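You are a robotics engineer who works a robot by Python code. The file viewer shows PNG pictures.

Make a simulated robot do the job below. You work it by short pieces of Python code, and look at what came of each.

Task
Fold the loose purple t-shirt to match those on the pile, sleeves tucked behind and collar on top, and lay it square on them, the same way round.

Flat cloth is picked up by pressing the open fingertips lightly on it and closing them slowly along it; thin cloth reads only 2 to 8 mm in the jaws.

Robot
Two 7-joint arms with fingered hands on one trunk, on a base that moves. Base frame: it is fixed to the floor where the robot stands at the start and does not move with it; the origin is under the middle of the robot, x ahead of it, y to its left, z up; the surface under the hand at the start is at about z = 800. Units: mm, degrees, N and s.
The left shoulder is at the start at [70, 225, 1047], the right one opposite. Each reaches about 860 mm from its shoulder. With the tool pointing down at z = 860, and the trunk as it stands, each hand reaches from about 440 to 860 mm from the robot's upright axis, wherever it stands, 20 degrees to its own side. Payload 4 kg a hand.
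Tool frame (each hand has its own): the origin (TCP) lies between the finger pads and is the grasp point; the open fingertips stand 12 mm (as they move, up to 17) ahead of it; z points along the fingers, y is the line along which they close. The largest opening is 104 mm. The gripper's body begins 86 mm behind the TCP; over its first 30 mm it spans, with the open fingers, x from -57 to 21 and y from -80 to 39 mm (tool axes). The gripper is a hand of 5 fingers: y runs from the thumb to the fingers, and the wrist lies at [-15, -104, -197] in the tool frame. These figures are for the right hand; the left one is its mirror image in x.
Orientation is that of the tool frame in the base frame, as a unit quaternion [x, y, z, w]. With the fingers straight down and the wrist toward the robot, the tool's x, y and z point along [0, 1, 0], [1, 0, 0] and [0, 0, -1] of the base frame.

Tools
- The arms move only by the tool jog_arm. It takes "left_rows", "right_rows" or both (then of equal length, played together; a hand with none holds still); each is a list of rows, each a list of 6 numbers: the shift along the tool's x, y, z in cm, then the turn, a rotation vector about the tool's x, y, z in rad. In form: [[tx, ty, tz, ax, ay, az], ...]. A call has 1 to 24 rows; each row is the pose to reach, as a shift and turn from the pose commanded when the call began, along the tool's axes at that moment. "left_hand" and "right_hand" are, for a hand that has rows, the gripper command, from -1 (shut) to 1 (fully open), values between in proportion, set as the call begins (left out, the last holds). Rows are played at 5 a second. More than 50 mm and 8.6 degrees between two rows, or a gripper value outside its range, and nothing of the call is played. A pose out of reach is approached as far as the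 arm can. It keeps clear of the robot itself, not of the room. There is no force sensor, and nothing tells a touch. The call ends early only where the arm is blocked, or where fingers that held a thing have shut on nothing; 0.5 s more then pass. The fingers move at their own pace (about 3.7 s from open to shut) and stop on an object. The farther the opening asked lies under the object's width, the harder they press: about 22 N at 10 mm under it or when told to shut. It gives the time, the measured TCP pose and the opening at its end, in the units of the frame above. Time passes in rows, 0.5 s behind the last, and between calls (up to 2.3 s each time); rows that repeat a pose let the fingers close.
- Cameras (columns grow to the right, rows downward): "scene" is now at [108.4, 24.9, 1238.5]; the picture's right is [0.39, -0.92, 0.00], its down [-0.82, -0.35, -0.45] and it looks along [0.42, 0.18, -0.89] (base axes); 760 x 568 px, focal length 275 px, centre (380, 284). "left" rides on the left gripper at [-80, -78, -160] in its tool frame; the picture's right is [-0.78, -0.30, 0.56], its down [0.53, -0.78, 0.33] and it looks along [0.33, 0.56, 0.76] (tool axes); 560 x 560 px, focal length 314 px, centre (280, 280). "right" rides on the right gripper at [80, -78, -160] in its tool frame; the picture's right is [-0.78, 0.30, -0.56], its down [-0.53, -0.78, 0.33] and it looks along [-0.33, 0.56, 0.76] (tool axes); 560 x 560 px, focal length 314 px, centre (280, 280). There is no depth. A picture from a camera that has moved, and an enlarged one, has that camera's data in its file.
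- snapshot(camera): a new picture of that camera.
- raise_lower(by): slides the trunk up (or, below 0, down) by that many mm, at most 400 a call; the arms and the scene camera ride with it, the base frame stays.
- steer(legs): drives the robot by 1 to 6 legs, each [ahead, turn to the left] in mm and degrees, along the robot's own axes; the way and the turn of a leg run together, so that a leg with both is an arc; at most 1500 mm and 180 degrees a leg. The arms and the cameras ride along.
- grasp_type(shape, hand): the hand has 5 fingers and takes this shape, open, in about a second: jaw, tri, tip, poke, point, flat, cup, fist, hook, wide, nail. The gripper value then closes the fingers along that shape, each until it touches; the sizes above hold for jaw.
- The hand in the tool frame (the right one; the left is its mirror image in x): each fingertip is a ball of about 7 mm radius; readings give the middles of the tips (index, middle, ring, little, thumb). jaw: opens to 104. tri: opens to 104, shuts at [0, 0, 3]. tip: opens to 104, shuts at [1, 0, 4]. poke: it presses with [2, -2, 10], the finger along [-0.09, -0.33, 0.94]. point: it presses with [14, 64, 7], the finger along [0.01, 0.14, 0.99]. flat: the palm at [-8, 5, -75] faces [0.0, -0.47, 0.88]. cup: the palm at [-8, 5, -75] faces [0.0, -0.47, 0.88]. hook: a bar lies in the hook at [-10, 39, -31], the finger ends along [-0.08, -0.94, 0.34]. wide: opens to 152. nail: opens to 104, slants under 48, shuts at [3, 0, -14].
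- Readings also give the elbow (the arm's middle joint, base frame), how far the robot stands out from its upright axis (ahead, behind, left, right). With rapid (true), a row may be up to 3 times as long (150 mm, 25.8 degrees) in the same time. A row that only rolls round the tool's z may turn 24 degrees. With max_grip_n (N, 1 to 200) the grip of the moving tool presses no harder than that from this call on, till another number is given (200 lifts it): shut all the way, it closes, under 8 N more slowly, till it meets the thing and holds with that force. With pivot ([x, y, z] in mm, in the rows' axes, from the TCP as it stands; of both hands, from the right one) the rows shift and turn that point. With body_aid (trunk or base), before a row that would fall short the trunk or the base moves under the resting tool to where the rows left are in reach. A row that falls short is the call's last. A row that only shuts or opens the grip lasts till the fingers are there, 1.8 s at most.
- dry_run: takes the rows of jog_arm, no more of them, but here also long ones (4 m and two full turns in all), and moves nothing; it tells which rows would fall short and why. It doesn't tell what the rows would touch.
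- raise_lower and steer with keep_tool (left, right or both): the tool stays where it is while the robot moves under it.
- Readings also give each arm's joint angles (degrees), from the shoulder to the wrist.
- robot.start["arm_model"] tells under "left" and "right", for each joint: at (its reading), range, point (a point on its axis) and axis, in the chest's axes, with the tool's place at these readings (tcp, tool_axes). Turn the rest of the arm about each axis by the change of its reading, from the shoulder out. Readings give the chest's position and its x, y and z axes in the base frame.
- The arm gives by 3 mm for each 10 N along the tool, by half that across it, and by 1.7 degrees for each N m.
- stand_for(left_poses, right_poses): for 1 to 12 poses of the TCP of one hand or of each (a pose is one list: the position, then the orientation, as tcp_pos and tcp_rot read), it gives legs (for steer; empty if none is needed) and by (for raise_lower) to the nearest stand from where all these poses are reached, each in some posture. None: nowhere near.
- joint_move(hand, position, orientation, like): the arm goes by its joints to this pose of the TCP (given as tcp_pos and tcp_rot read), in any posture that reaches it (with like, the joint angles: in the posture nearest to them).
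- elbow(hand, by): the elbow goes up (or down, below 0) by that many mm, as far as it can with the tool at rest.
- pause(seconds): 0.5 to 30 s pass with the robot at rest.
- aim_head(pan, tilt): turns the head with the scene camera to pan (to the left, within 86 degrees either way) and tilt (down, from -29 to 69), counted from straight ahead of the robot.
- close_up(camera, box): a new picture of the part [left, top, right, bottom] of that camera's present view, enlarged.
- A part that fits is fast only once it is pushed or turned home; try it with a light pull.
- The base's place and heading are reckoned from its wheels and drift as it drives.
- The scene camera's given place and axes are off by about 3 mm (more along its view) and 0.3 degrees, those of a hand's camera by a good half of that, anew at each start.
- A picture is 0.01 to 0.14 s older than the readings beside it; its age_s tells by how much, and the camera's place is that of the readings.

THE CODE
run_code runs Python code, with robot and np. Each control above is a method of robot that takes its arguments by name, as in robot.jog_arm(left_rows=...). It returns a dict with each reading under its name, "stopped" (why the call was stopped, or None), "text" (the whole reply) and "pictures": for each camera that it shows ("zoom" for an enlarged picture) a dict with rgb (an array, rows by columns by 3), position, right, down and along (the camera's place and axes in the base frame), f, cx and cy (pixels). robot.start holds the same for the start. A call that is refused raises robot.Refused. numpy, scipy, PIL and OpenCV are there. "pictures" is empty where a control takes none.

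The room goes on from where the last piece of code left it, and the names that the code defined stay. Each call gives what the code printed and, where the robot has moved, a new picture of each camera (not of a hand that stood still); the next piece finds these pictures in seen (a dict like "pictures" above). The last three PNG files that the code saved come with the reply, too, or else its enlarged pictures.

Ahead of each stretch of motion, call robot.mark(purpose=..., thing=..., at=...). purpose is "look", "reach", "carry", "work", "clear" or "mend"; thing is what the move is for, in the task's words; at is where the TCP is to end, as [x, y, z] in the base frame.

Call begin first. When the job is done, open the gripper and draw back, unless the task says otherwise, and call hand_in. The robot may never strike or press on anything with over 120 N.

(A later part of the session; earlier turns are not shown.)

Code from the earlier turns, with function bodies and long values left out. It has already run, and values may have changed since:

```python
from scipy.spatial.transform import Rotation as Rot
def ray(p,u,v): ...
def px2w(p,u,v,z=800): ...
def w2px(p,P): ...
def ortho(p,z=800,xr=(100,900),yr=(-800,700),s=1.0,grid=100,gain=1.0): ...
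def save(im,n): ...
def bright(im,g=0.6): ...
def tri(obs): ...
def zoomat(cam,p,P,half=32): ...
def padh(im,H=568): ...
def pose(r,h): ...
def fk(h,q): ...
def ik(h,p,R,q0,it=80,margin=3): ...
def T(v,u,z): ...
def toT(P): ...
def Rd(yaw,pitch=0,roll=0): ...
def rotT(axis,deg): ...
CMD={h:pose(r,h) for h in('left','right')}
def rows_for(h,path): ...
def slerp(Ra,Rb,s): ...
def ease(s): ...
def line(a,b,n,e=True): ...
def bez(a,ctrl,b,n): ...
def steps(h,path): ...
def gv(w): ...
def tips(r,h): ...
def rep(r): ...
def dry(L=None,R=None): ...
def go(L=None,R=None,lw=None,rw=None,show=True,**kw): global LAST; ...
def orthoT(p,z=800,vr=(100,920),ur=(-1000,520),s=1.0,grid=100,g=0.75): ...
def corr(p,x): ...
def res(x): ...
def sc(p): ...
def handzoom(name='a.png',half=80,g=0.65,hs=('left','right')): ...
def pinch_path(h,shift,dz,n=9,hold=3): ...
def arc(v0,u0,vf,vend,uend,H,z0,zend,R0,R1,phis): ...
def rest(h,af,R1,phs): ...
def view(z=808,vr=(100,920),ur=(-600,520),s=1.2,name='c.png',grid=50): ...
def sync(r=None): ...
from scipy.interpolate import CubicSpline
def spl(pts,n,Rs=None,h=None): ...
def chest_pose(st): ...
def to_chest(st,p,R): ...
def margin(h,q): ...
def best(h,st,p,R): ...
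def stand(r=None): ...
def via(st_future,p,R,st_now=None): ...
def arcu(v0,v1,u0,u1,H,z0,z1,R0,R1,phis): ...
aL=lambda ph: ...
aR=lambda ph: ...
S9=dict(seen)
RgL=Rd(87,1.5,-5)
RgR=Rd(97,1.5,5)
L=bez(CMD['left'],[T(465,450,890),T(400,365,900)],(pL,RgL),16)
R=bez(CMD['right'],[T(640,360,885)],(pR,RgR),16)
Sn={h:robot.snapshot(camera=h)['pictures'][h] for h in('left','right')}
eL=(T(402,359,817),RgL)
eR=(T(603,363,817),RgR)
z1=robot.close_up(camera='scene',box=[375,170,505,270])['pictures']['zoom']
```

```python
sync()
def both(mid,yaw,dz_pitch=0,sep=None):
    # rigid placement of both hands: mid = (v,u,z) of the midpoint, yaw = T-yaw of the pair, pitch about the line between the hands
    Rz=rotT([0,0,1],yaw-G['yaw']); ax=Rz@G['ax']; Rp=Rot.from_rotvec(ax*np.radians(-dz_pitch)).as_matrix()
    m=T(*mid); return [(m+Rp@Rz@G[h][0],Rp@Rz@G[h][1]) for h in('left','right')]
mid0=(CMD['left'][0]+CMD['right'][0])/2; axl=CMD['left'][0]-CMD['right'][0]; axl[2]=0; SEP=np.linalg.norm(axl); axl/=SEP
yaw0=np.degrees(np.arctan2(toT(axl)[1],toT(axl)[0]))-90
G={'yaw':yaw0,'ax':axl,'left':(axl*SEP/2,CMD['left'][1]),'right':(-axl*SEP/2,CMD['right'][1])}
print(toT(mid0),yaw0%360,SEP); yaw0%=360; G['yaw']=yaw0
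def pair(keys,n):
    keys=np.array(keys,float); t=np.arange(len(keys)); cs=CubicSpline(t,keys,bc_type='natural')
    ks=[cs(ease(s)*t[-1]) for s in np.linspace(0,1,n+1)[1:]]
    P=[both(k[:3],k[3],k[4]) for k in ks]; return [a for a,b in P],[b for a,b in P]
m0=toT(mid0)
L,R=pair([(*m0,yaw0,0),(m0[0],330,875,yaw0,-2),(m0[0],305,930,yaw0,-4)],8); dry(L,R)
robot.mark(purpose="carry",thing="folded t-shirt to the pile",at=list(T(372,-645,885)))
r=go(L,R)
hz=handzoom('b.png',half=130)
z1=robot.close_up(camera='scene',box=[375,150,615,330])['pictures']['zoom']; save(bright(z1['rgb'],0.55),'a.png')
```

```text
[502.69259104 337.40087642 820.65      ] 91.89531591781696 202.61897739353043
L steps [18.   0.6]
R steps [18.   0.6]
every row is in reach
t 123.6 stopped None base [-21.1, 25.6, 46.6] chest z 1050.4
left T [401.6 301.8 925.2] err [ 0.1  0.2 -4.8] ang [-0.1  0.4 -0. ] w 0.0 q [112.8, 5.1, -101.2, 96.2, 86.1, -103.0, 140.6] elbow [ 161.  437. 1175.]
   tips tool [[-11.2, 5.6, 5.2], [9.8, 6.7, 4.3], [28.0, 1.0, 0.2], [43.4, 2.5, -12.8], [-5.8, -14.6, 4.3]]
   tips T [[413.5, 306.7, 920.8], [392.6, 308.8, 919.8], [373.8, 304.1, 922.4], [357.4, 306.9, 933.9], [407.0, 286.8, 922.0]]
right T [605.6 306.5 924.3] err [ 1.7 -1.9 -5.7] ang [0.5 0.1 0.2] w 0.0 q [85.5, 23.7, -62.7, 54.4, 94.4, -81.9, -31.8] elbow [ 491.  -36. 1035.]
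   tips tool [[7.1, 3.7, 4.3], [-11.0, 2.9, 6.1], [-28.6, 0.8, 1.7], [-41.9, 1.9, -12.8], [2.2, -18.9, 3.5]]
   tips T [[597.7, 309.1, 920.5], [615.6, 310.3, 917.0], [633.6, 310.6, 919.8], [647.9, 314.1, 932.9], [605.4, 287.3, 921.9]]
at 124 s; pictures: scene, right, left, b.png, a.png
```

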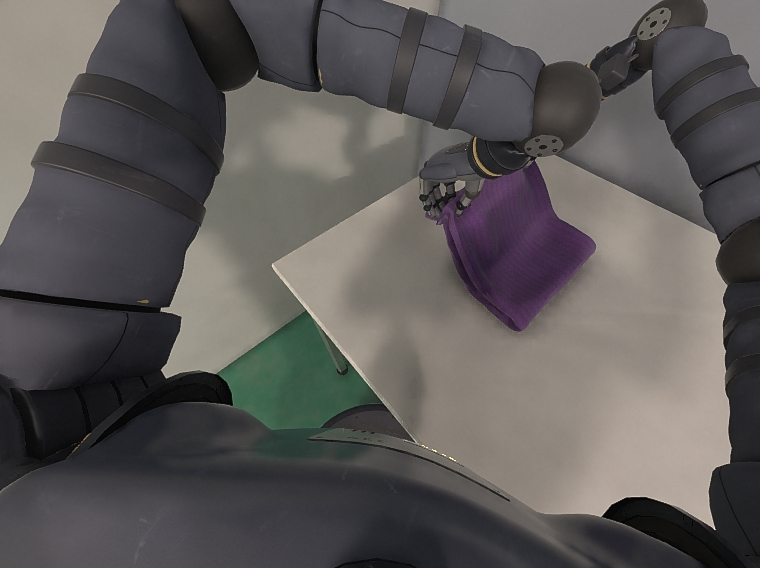

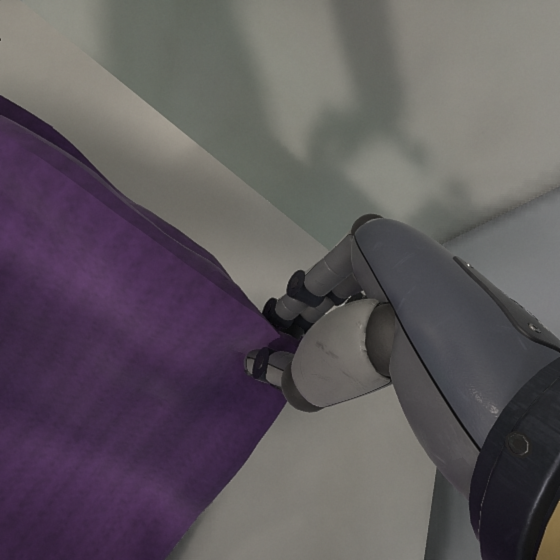

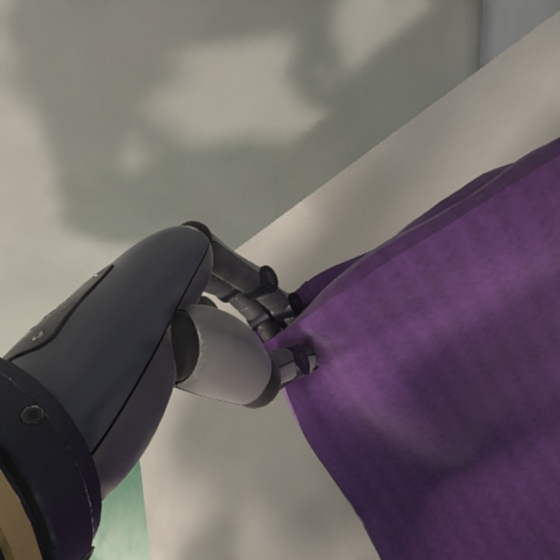

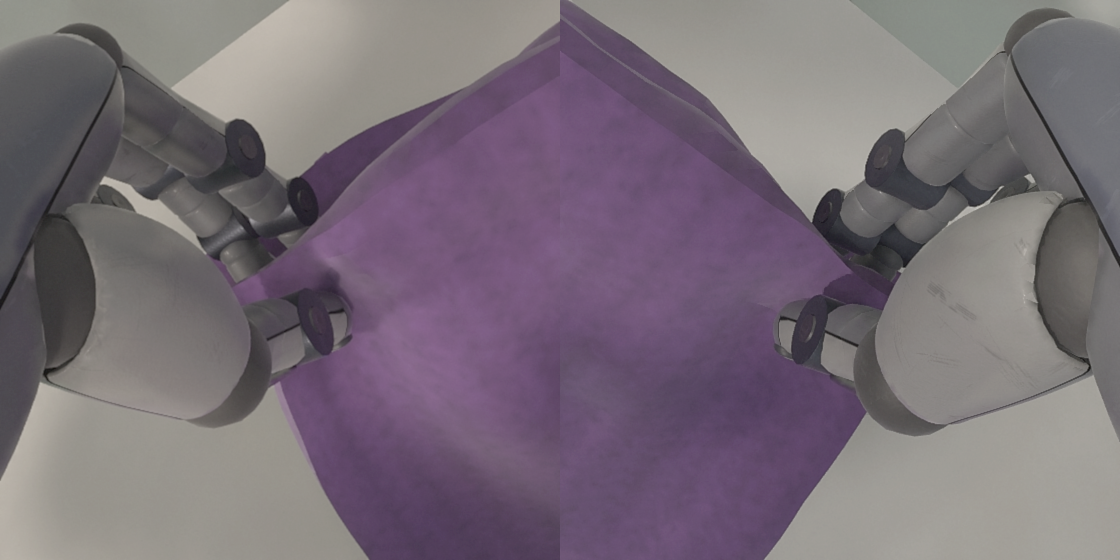

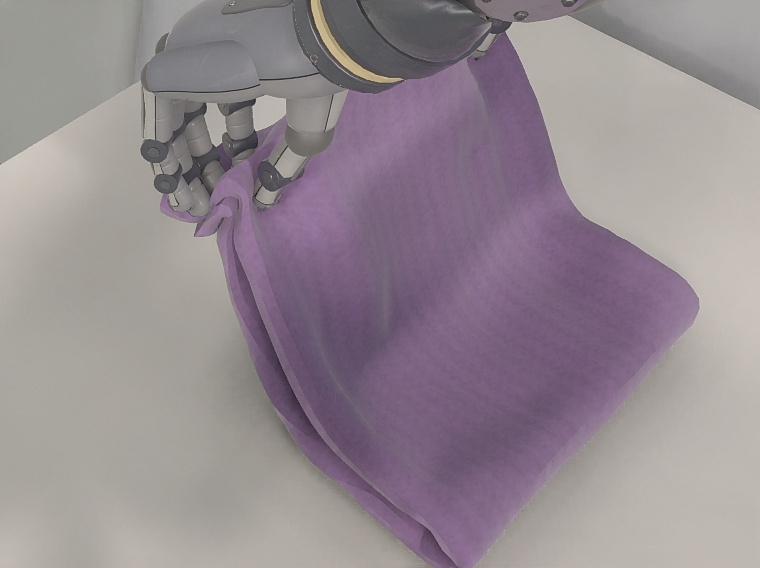

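```python
r=robot.raise_lower(by=210); LAST=r; sync(); rep(r)
def setG():
    global G,SEP,yaw0,m0
    mid0=(CMD['left'][0]+CMD['right'][0])/2; axl=CMD['left'][0]-CMD['right'][0]; axl[2]=0; SEP=np.linalg.norm(axl); axl/=SEP
    yaw0=(np.degrees(np.arctan2(toT(axl)[1],toT(axl)[0]))-90+180)%360-180
    G={'yaw':yaw0,'ax':axl,'left':(axl*SEP/2,CMD['left'][1]),'right':(-axl*SEP/2,CMD['right'][1])}; m0=toT(mid0); print('mid',np.round(m0,1),'yaw',round(yaw0,1),'sep',round(SEP,1))
setG()
z1=robot.close_up(camera='scene',box=[375,150,615,330])['pictures']['zoom']; save(bright(z1['rgb'],0.55),'a.png')
```

```text
t 127.5 stopped None base [-21.1, 25.6, 46.6] chest z 1259.2
left T [ 401.9  301.6 1134.1] err [0. 0. 0.] ang [0. 0. 0.] w 0.0 q [112.9, 5.0, -101.3, 96.2, 86.2, -102.9, 140.6] elbow [ 161.  437. 1384.]
   tips tool [[-11.2, 5.6, 5.2], [9.8, 6.7, 4.3], [28.0, 1.0, 0.2], [41.6, 1.8, -12.1], [-5.8, -14.6, 4.3]]
   tips T [[413.8, 306.4, 1129.7], [392.9, 308.5, 1128.7], [374.1, 303.9, 1131.4], [359.6, 305.9, 1142.4], [407.3, 286.5, 1130.9]]
right T [ 606.2  306.5 1133.1] err [0. 0. 0.] ang [0. 0. 0.] w 0.0 q [85.9, 23.9, -63.7, 54.3, 95.2, -81.5, -31.9] elbow [ 491.  -36. 1246.]
   tips tool [[7.1, 3.7, 4.3], [-11.0, 2.9, 6.1], [-28.6, 0.8, 1.7], [-41.9, 1.9, -12.8], [2.2, -18.9, 3.5]]
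   tips T [[598.4, 309.1, 1129.3], [616.2, 310.3, 1125.8], [634.2, 310.5, 1128.6], [648.5, 314.0, 1141.7], [606.0, 287.3, 1130.7]]
mid [ 504.1  304.  1133.6] yaw 91.4 sep 204.3
at 128 s; pictures: scene, right, left, a.png
```

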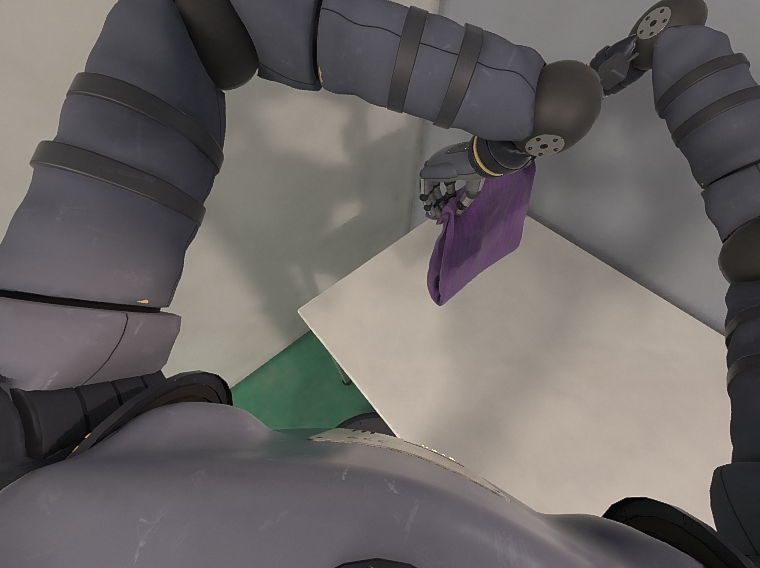

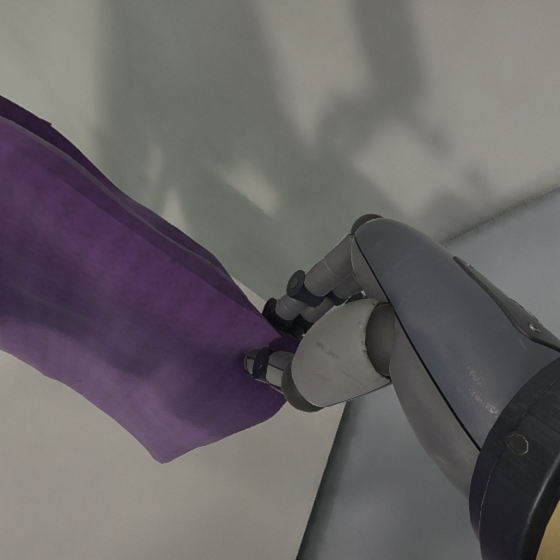

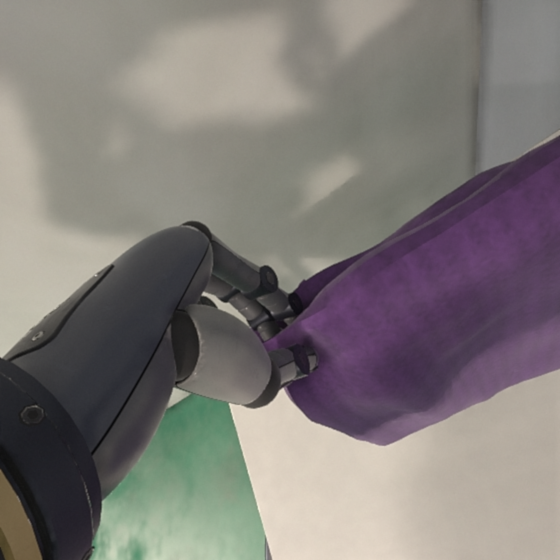

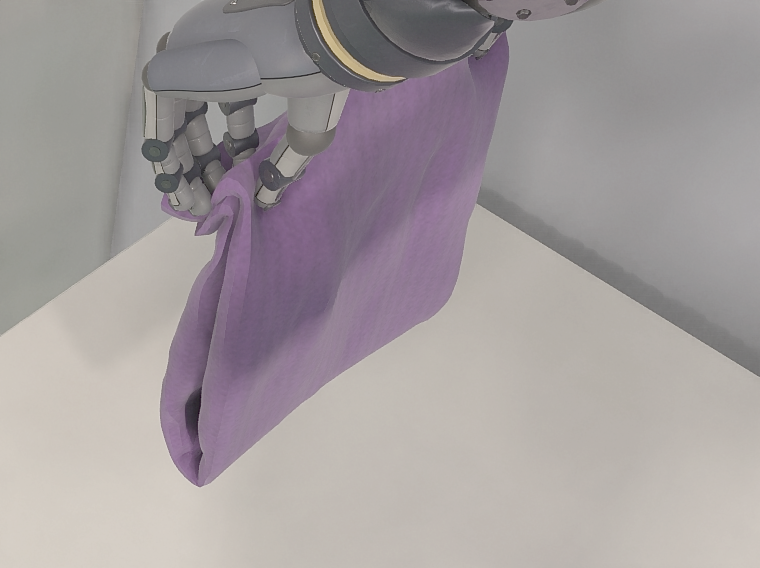

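```python
X,e=tri([(sc(z1),200,486),(seen['left'],385,445)]); print(np.round(toT(X)),e)
X,e=tri([(sc(z1),437,316),(seen['right'],163,463)]); print(np.round(toT(X)),e)
st=stand(); hd=np.radians(st[2]); tgt=(st[0]+500*np.cos(hd),st[1]+500*np.sin(hd),1145,st[2],6)
L,R=pair([(*m0,yaw0,0),tgt],14); dry(L,R)
r=go(L,R)
r=robot.aim_head(pan=-80,tilt=45)
```

```text
[372. 239. 897.] [array([10.2,  5.7]), array([-5.8, -6.3])]
[634. 222. 901.] [array([5.1, 1.7]), array([ 1.2, -4.3])]
L steps [11.3  5.1]
R steps [15.7  5.1]
every row is in reach
t 134.9 stopped None base [-21.1, 25.6, 46.6] chest z 1260.5
left T [ 336.   399.7 1145.8] err [-0.5  0.8  0.8] ang [-0.  -0.2  0.2] w 0.0 q [115.4, 44.3, -103.8, 124.8, 67.3, -70.2, 84.2] elbow [ -21.  563. 1363.]
   tips tool [[-6.6, 7.7, 5.8], [9.8, 4.5, 4.6], [29.2, 0.1, 0.9], [41.6, 1.8, -12.1], [-7.8, -12.0, 4.0]]
   tips T [[346.5, 397.7, 1141.1], [335.5, 410.3, 1140.7], [321.6, 424.9, 1142.4], [315.6, 437.0, 1154.4], [330.0, 386.8, 1141.7]]
right T [ 452.7  232.  1145.8] err [-0.5  0.7  0.8] ang [-0.4 -0.2  0. ] w 0.0 q [84.6, 42.5, -69.0, 124.4, 58.4, -90.2, 71.8] elbow [ 500. -142. 1243.]
   tips tool [[7.1, 3.7, 4.3], [-10.9, 3.9, 6.0], [-28.1, 2.6, 0.7], [-41.9, 1.9, -12.8], [-2.1, -18.1, 2.4]]
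   tips T [[450.9, 240.2, 1142.4], [462.7, 226.9, 1139.2], [473.0, 212.5, 1142.9], [481.5, 200.2, 1155.2], [440.3, 218.9, 1142.1]]
at 138 s; pictures: scene, right, left
```

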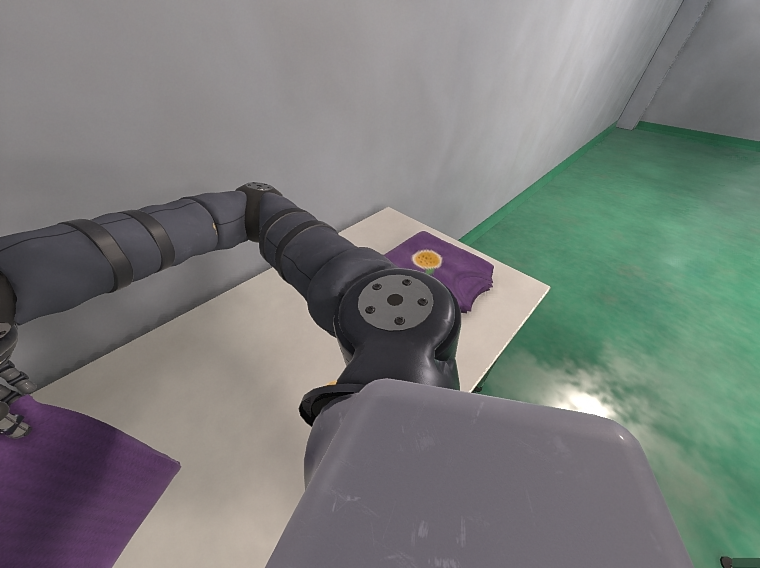

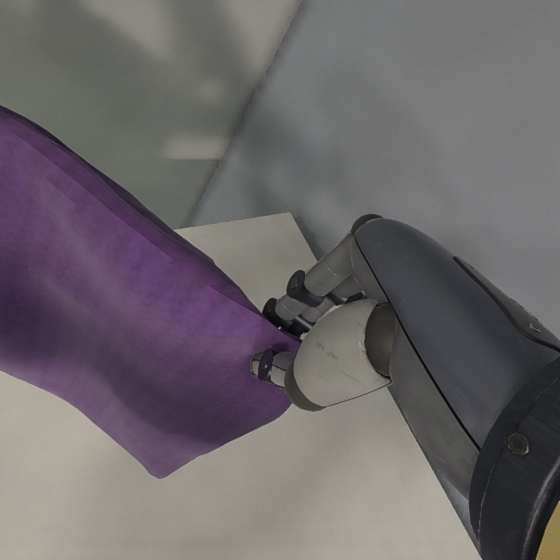

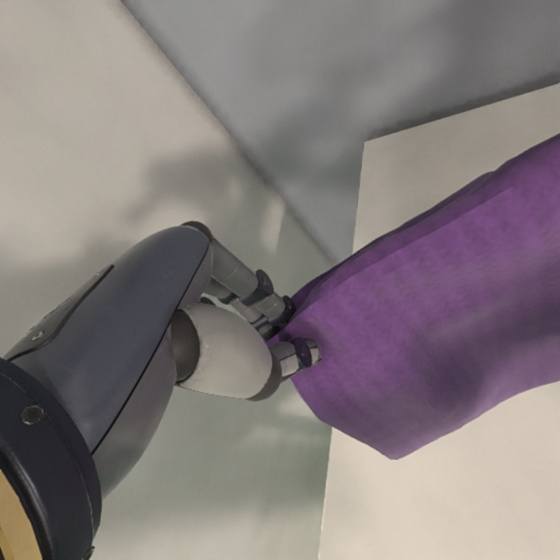

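```python
p=seen['scene']; S11=dict(seen)
print('foot',np.round(toT(px2w(sc(p),724,563,0))),np.round(toT(px2w(sc(p),758,563,0))),'table corner',np.round(toT(px2w(sc(p),550,287,800))),np.round(toT(px2w(sc(p),388,207,800))))
zf=robot.close_up(camera='scene',box=[620,463,760,568])['pictures']['zoom']; 
zp=robot.close_up(camera='scene',box=[365,215,525,335])['pictures']['zoom']
save(np.hstack([bright(zf['rgb'],0.7),bright(zp['rgb'],0.7)]),'a.png'); save(orthoT(sc(zp),851,(200,700),(-900,-450),1.6,50),'c.png')
# the earlier left-hand picture looked that way too
pl=S9['left']; print(np.round(toT(pl['position'])))
```

```text
foot [-846. -911.    0.] [ -937. -1002.     0.] table corner [ 136. -884.  800.] [ 909. -880.  800.]
[326. 512. 999.]
at 141 s; pictures: a.png, c.png
```

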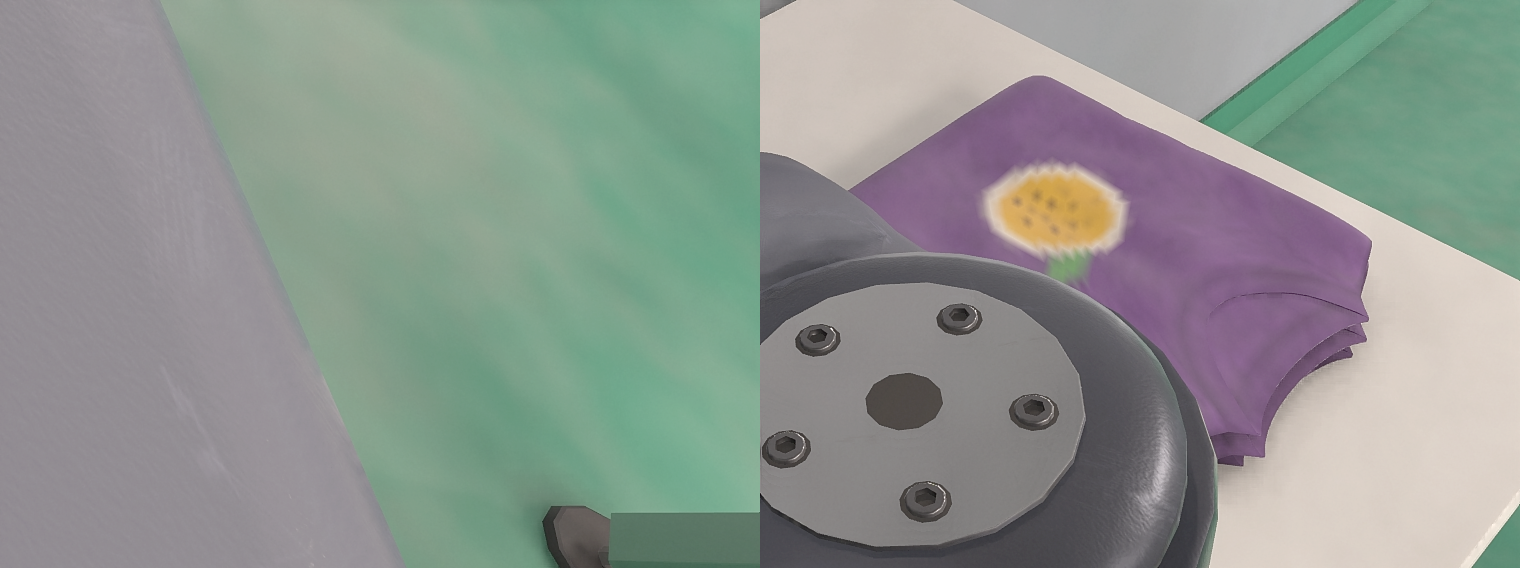

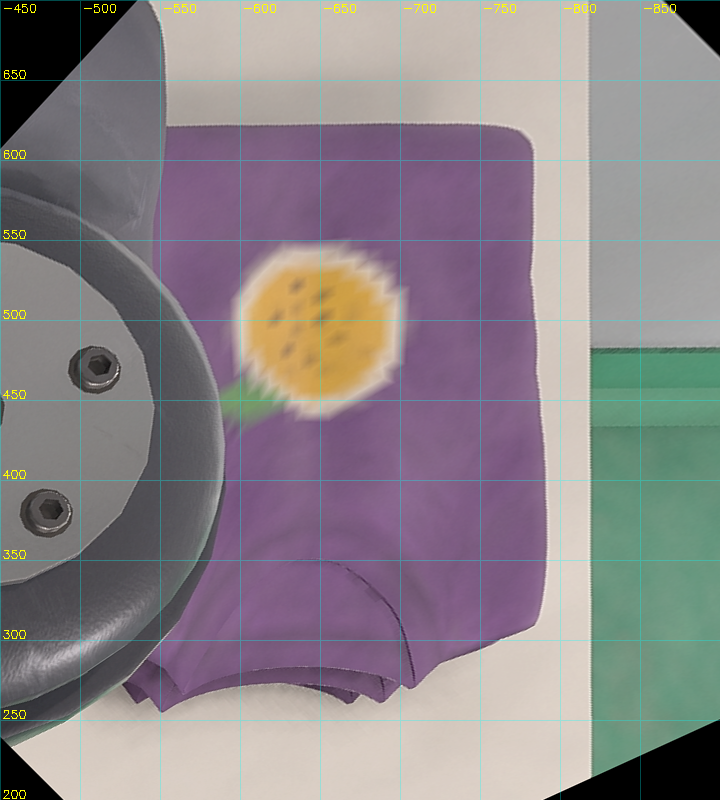

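```python
r=robot.aim_head(pan=0,tilt=60)
r=robot.steer(legs=[[-190,-10],[0,-115],[520,0],[85,90]]); LAST=r; sync(); rep(r); print(stand()); setG()
p=view(z=851,vr=(100,800),ur=(-1000,-300),s=1.3)
```

```text
t 159.5 stopped None base [14.8, -644.1, 13.4] chest z 1260.5
left T [ 380.2 -515.1 1145.2] err [0. 0. 0.] ang [0. 0. 0.] w 0.0 q [115.1, 44.2, -103.6, 124.8, 67.2, -70.4, 84.3] elbow [ 171. -183. 1363.]
   tips tool [[-5.9, 9.4, 6.1], [10.0, 3.5, 4.5], [29.2, 0.1, 0.9], [41.6, 1.8, -12.1], [-10.4, -9.5, 2.4]]
   tips T [[389.6, -522.0, 1140.2], [384.4, -505.7, 1140.1], [381.8, -486.1, 1141.8], [383.4, -472.7, 1153.8], [370.3, -525.2, 1143.1]]
right T [ 386.  -718.9 1145.6] err [0. 0. 0.] ang [0. 0. 0.] w 0.0 q [84.3, 42.7, -68.7, 124.3, 58.7, -89.8, 71.5] elbow [  220. -1059.  1242.]
   tips tool [[5.0, 2.2, 4.0], [-11.8, 3.6, 5.4], [-27.8, -2.3, -0.1], [-41.9, 1.9, -12.8], [-0.7, -18.4, 3.2]]
   tips T [[387.7, -713.3, 1142.2], [391.4, -729.5, 1139.4], [387.5, -746.6, 1143.1], [392.9, -761.2, 1154.7], [368.0, -721.6, 1141.2]]
(np.float64(-116.67577891661648), np.float64(-633.6170867441951), np.float64(1.6500000000000004), 213.5)
mid [ 383.1 -617.  1145.4] yaw 1.6 sep 203.8
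at 160 s; pictures: scene, right, left, c.png
```

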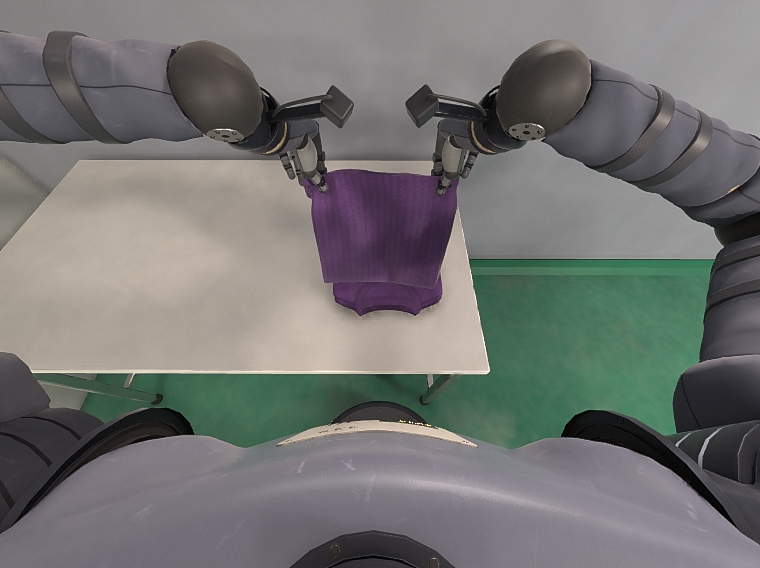

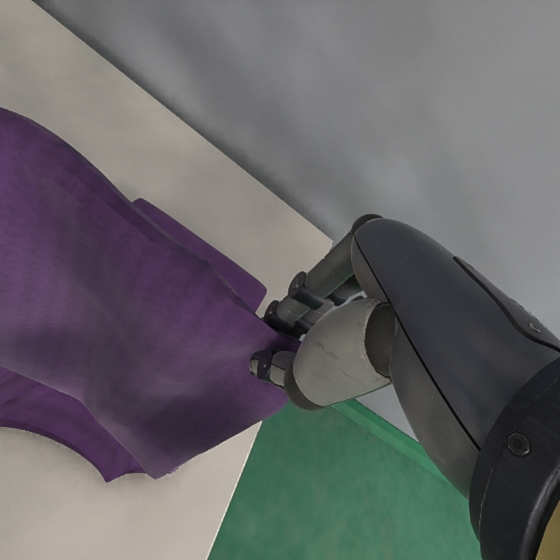

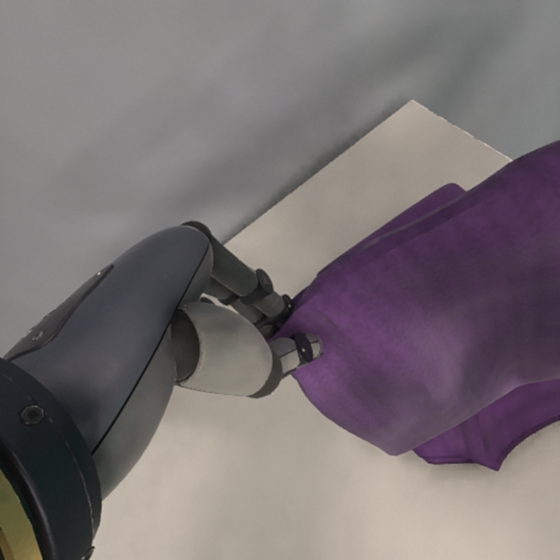

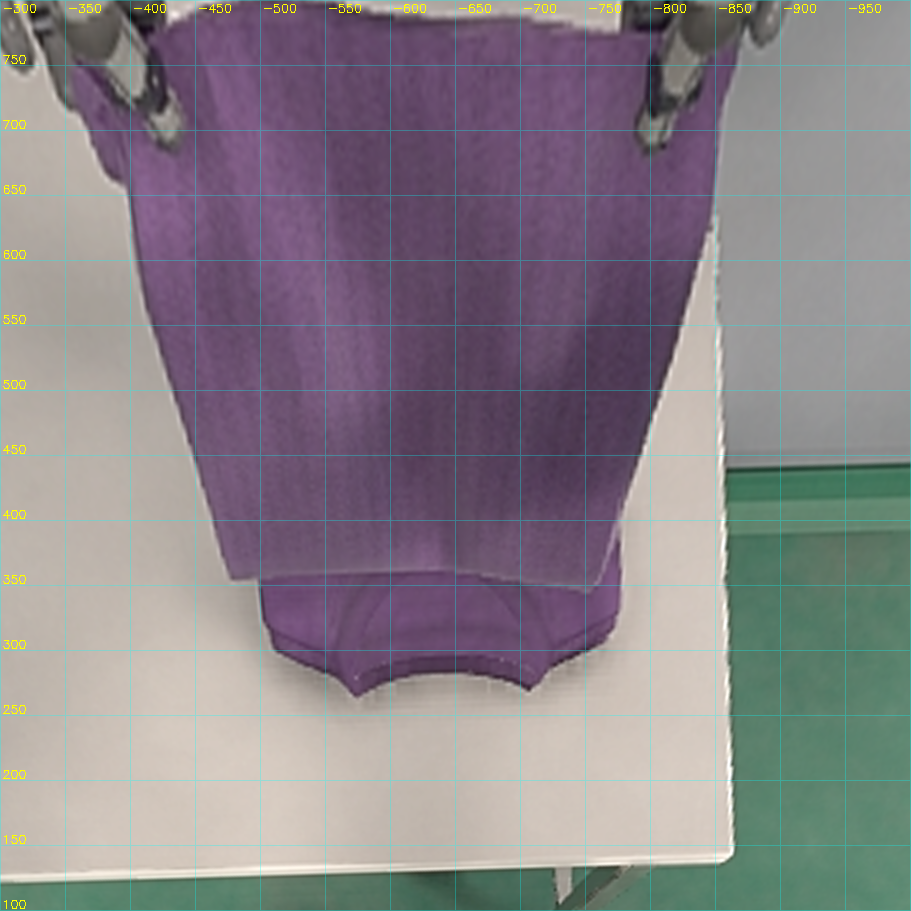

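```python
S12=dict(seen)
a=[orthoT(S12[h],851,(220,700),(-850,-430),1.6,50,g=0.6) for h in('left','right')]
save(np.hstack(a),'a.png')
save(orthoT(sc(S12['scene']),851,(220,450),(-850,-430),3,25,g=0.55),'b.png')
print('table R corners',np.round(toT(px2w(sc(S12['scene']),489.5,372,800))),np.round(toT(px2w(S12['left'],412,99,800))),np.round(toT(px2w(S12['right'],333,241,800))),'left far',np.round(toT(px2w(sc(S12['scene']),79,160,800))),'near edge',np.round(toT(px2w(sc(S12['scene']),100,369,800))))
for n,a,h,b in[('bottom L',(324,282),'left',(392,456)),('bottom R',(431,288),'right',(153,478))]:
    X,e=tri([(sc(S12['scene']),*a),(S12[h],*b)]); print(n,np.round(toT(X)),e)
for n,a,h,b in[('collar L',(360,313),'left',(498,470)),('collar R',(416,313),'right',(108,482))]:
    X,e=tri([(sc(S12['scene']),*a),(S12[h],*b)]); print(n,np.round(toT(X)),e)
X,e=tri([(S12['left'],455,183),(S12['right'],267,290)]); print('far R',np.round(toT(X)),e)
X,e=tri([(S12['left'],318,272),(S12['right'],137,198)]); print('far L',np.round(toT(X)),e)
```

```text
table R corners [ 153. -881.  800.] [ 932. -870.  800.] [ 935. -866.  800.] left far [894. 536. 800.] near edge [134.  36. 800.]
bottom L [ 324. -490.  907.] [array([0.7, 0. ]), array([-1.3,  0.7])]
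bottom R [ 307. -739.  921.] [array([ 1.8, -0.1]), array([-3.5, -1.9])]
collar L [ 277. -574.  841.] [array([ 1. , -0.1]), array([-1.9,  1.4])]
collar R [ 288. -715.  826.] [array([1.3, 0. ]), array([-2.4, -1.5])]
far R [ 611. -758.  880.] [array([-0.8, -1.3]), array([-0.9,  1.1])]
far L [ 587. -515.  906.] [array([0.4, 0.6]), array([ 0.5, -0.6])]
at 160 s; pictures: a.png, b.png
```

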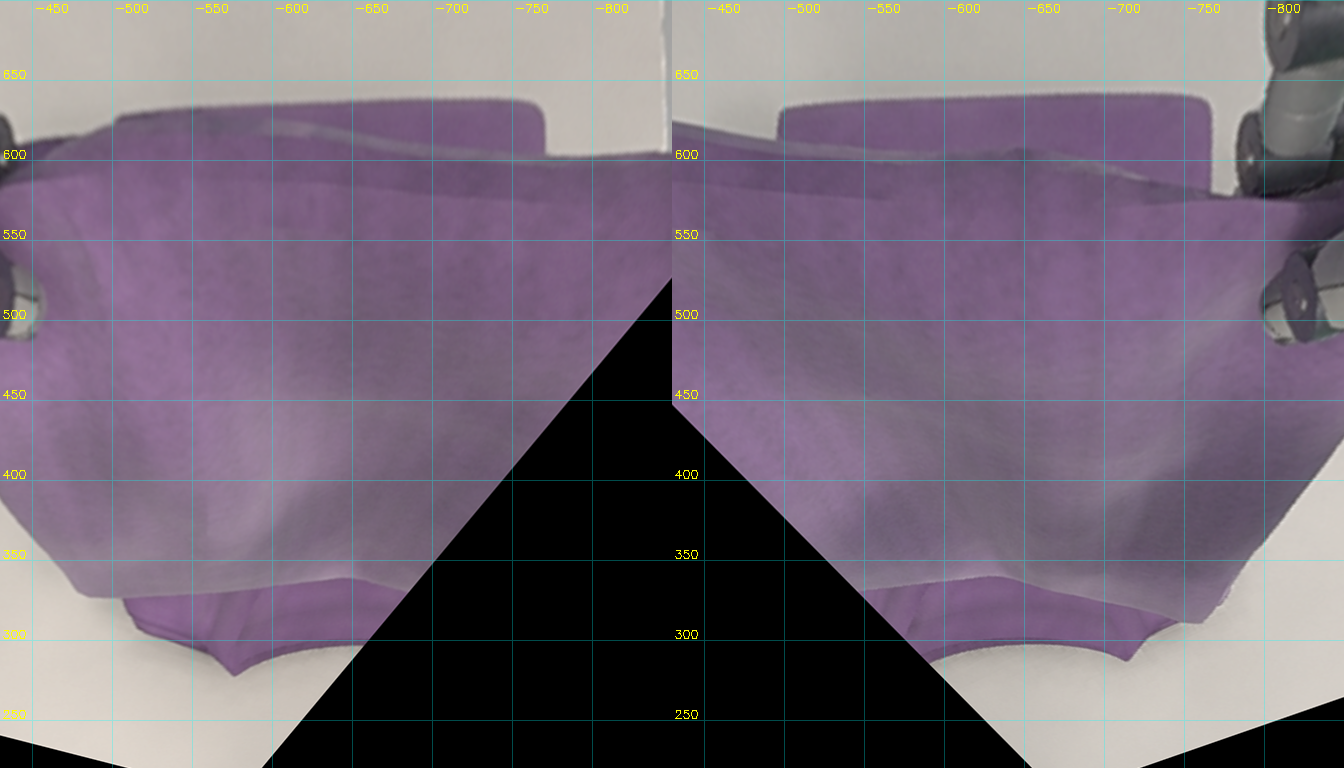

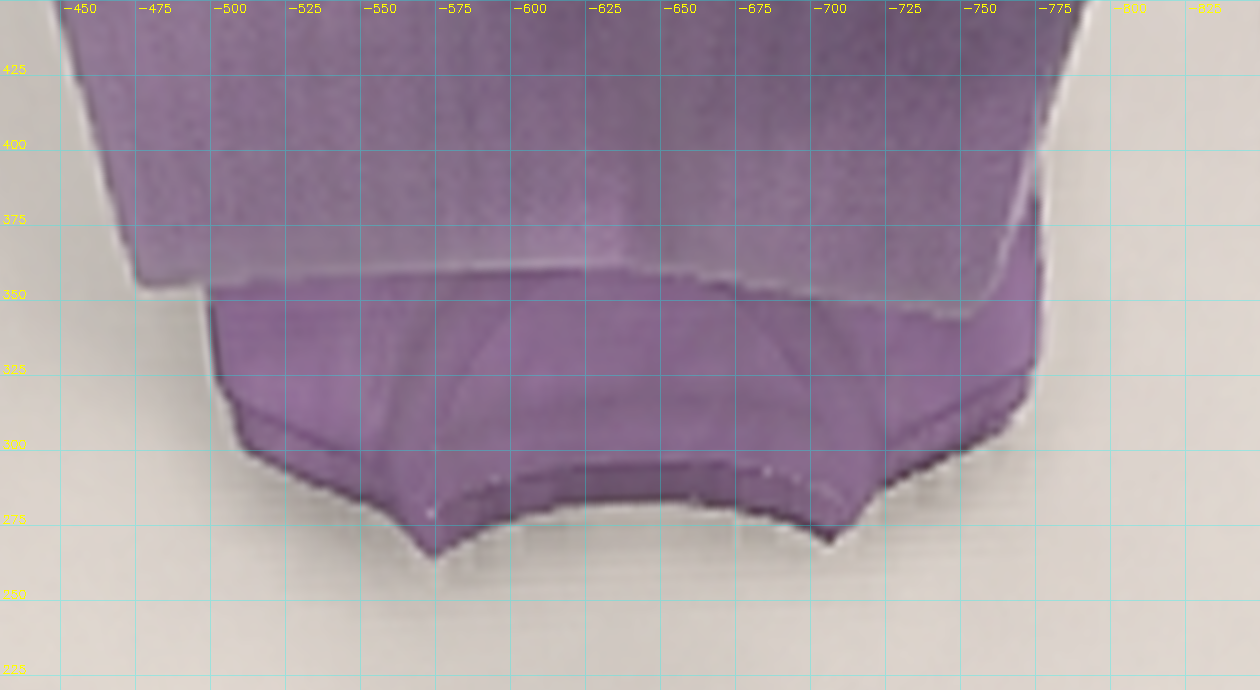

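```python
L,R=pair([(*m0,yaw0,0),(550,-628,1142,1.6,9),(705,-630,1118,1.6,19)],14); dry(L,R)
L2,R2=pair([(705,-630,1118,1.6,19),(690,-630,1075,1.6,19),(565,-633,1055,1.6,19),(505,-635,1003,1.6,19),(453,-636,955,1.6,20),(415,-637,905,1.6,20),(385,-638,882,1.6,20)],10)
dry(L+L2,R+R2)
```

```text
L steps [29.   1.7]
R steps [29.   1.7]
every row is in reach
L steps [84.1  1.7]
R steps [84.1  1.7]
every row is in reach
at 162 s; pictures: scene
```

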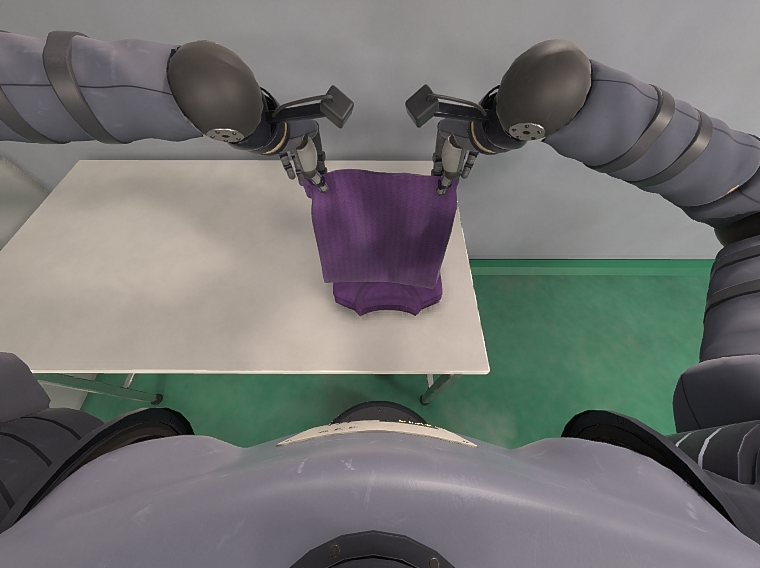

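```python
robot.mark(purpose="carry",thing="folded t-shirt onto the pile",at=list(T(388,-740,884)))
r=go(L,R)
S13=dict(seen)
p=view(z=851,vr=(200,800),ur=(-900,-380),s=1.6)
z1=robot.close_up(camera='scene',box=[300,150,470,330])['pictures']['zoom']; save(bright(z1['rgb'],0.6),'a.png')
```

```text
t 166.2 stopped None base [14.8, -644.1, 13.3] chest z 1261.3
left T [ 702.2 -528.8 1118.1] err [ 0.1 -0.7  0.1] ang [ 0.  -0.   0.2] w 0.0 q [96.7, 15.0, -105.8, 53.4, 58.1, -35.6, 58.9] elbow [ 269. -331. 1294.]
   tips tool [[-5.9, 9.4, 6.1], [10.0, 3.5, 4.5], [29.2, 0.1, 0.9], [41.6, 1.8, -12.1], [-10.4, -9.5, 2.4]]
   tips T [[712.7, -535.6, 1116.4], [707.9, -519.4, 1114.7], [705.0, -499.8, 1115.7], [702.6, -486.5, 1127.7], [693.6, -538.8, 1112.8]]
right T [ 708.4 -732.2 1117.4] err [ 0.6 -0.3 -0.6] ang [-0.1 -0.1 -0.2] w 0.0 q [81.9, 19.6, -72.2, 54.9, 45.4, -44.3, 37.8] elbow [ 276. -940. 1223.]
   tips tool [[5.6, 3.3, 4.5], [-10.7, 4.1, 6.0], [-27.8, -2.3, -0.1], [-41.9, 1.9, -12.8], [-1.4, -17.1, 3.0]]
   tips T [[712.2, -725.8, 1114.8], [716.1, -741.6, 1112.9], [710.7, -759.9, 1115.3], [712.1, -774.6, 1128.0], [694.1, -735.5, 1108.0]]
at 168 s; pictures: scene, right, left, c.png, a.png
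```

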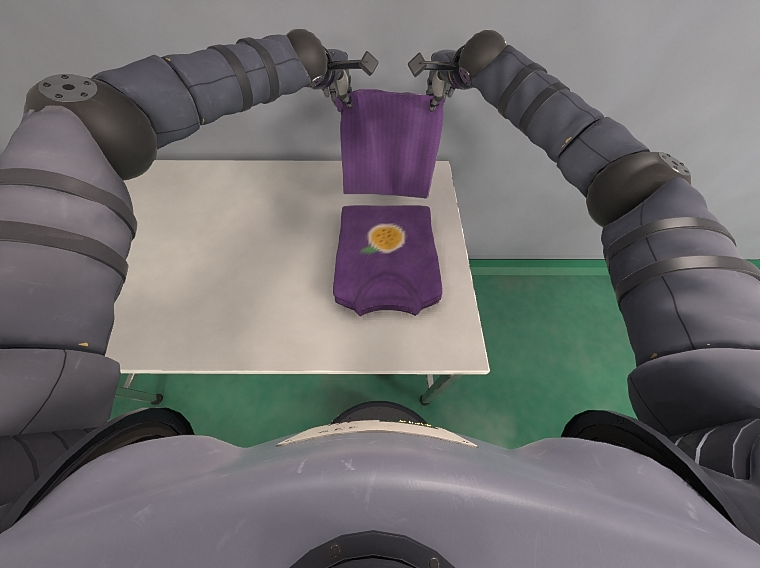

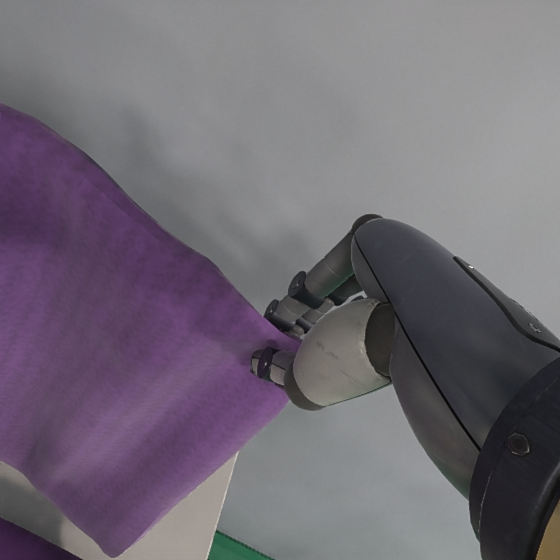

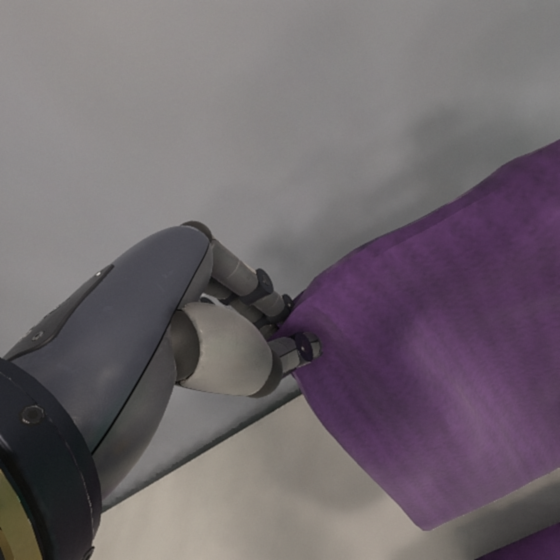

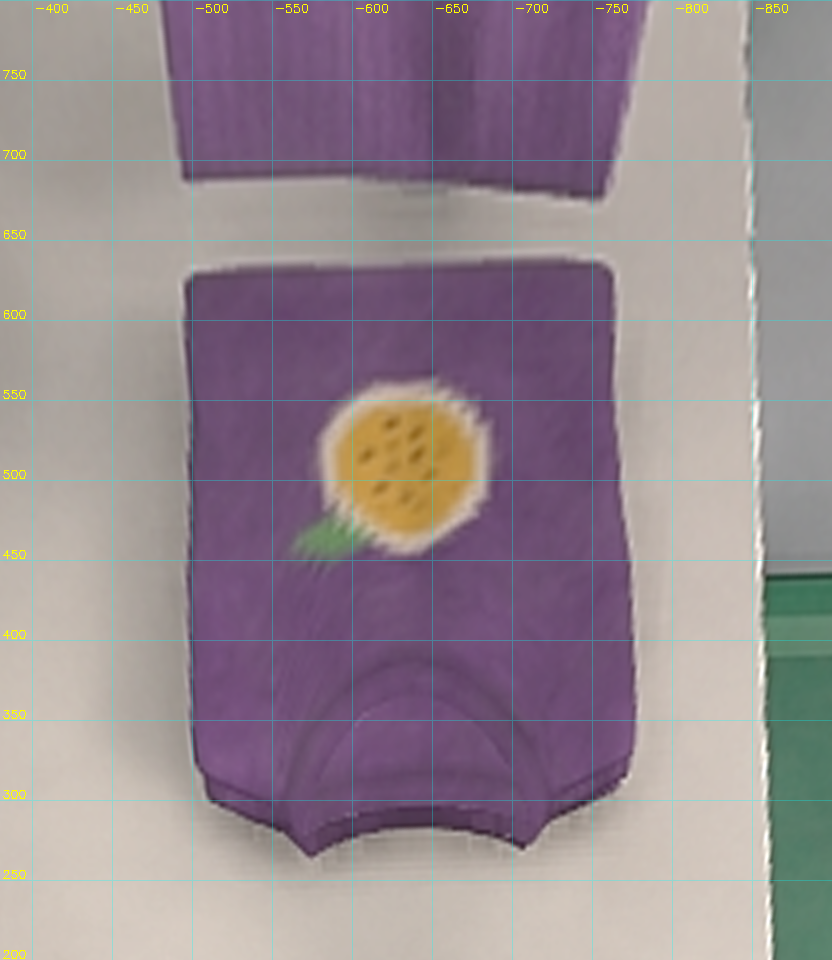

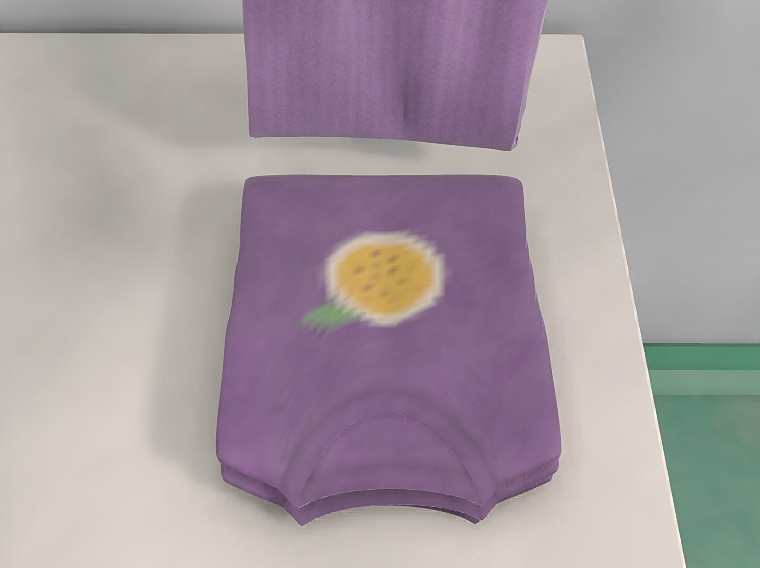

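```python
ZP=z1
for n,a,h,b in[('bottom L',(250,136),'left',(424,530)),('bottom R',(510,150),'right',(114,557))]:
    X,e=tri([(sc(z1),*a),(S13[h],*b)]); print(n,np.round(toT(X)),e)
```

```text
bottom L [ 282. -566. 1213.] [array([-21.2,  -4. ]), array([ 37., -15.])]
bottom R [ 279. -684. 1209.] [array([ 6.3, -0.9]), array([-10.4,  -5.5])]
at 168 s; pictures: none, as the robot has not moved
```

```python
L,R=pair([(705,-630,1118,1.6,19),(711,-630,1088,1.6,19),(692,-631,1072,1.6,19),(635,-632,1067,1.6,19),(568,-634,1050,1.6,19),(508,-635,1005,1.6,19),(462,-636,962,1.6,20)],20); dry(L,R)
r=go(L,R)
p=view(z=860,vr=(200,800),ur=(-900,-380),s=1.6)
z1=robot.close_up(camera='scene',box=[300,150,470,330])['pictures']['zoom']; save(bright(z1['rgb'],0.6),'a.png')
```

```text
L steps [26.4  0.3]
R steps [26.4  0.3]
every row is in reach
t 172.0 stopped None base [14.8, -644.1, 13.4] chest z 1259.6
left T [ 459.1 -534.5  962.2] err [-0.1 -0.4  0.2] ang [-0.2  0.   0.3] w 0.0 q [81.9, 36.4, -110.8, 113.5, 6.9, -66.5, 104.4] elbow [ 217. -218. 1214.]
   tips tool [[-5.9, 9.4, 6.1], [10.0, 3.5, 4.5], [29.2, 0.1, 0.9], [41.6, 1.8, -12.1], [-10.4, -9.5, 2.4]]
   tips T [[469.6, -541.3, 960.7], [464.9, -525.1, 959.0], [461.9, -505.5, 959.9], [459.3, -492.2, 971.9], [450.5, -544.5, 956.7]]
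right T [ 464.5 -738.9  961.3] err [-0.4 -1.  -0.7] ang [-0.1  0.  -0.1] w 0.0 q [53.2, 45.1, -76.3, 115.1, 4.6, -61.7, 77.0] elbow [  166. -1070.  1116.]
   tips tool [[5.6, 3.3, 4.5], [-10.7, 4.1, 6.0], [-27.8, -2.3, -0.1], [-41.9, 1.9, -12.8], [-1.4, -17.1, 3.0]]
   tips T [[468.3, -732.4, 958.8], [472.2, -748.3, 956.9], [466.8, -766.6, 959.2], [467.9, -781.3, 971.8], [450.3, -742.1, 951.7]]
at 173 s; pictures: scene, right, left, c.png, a.png
```

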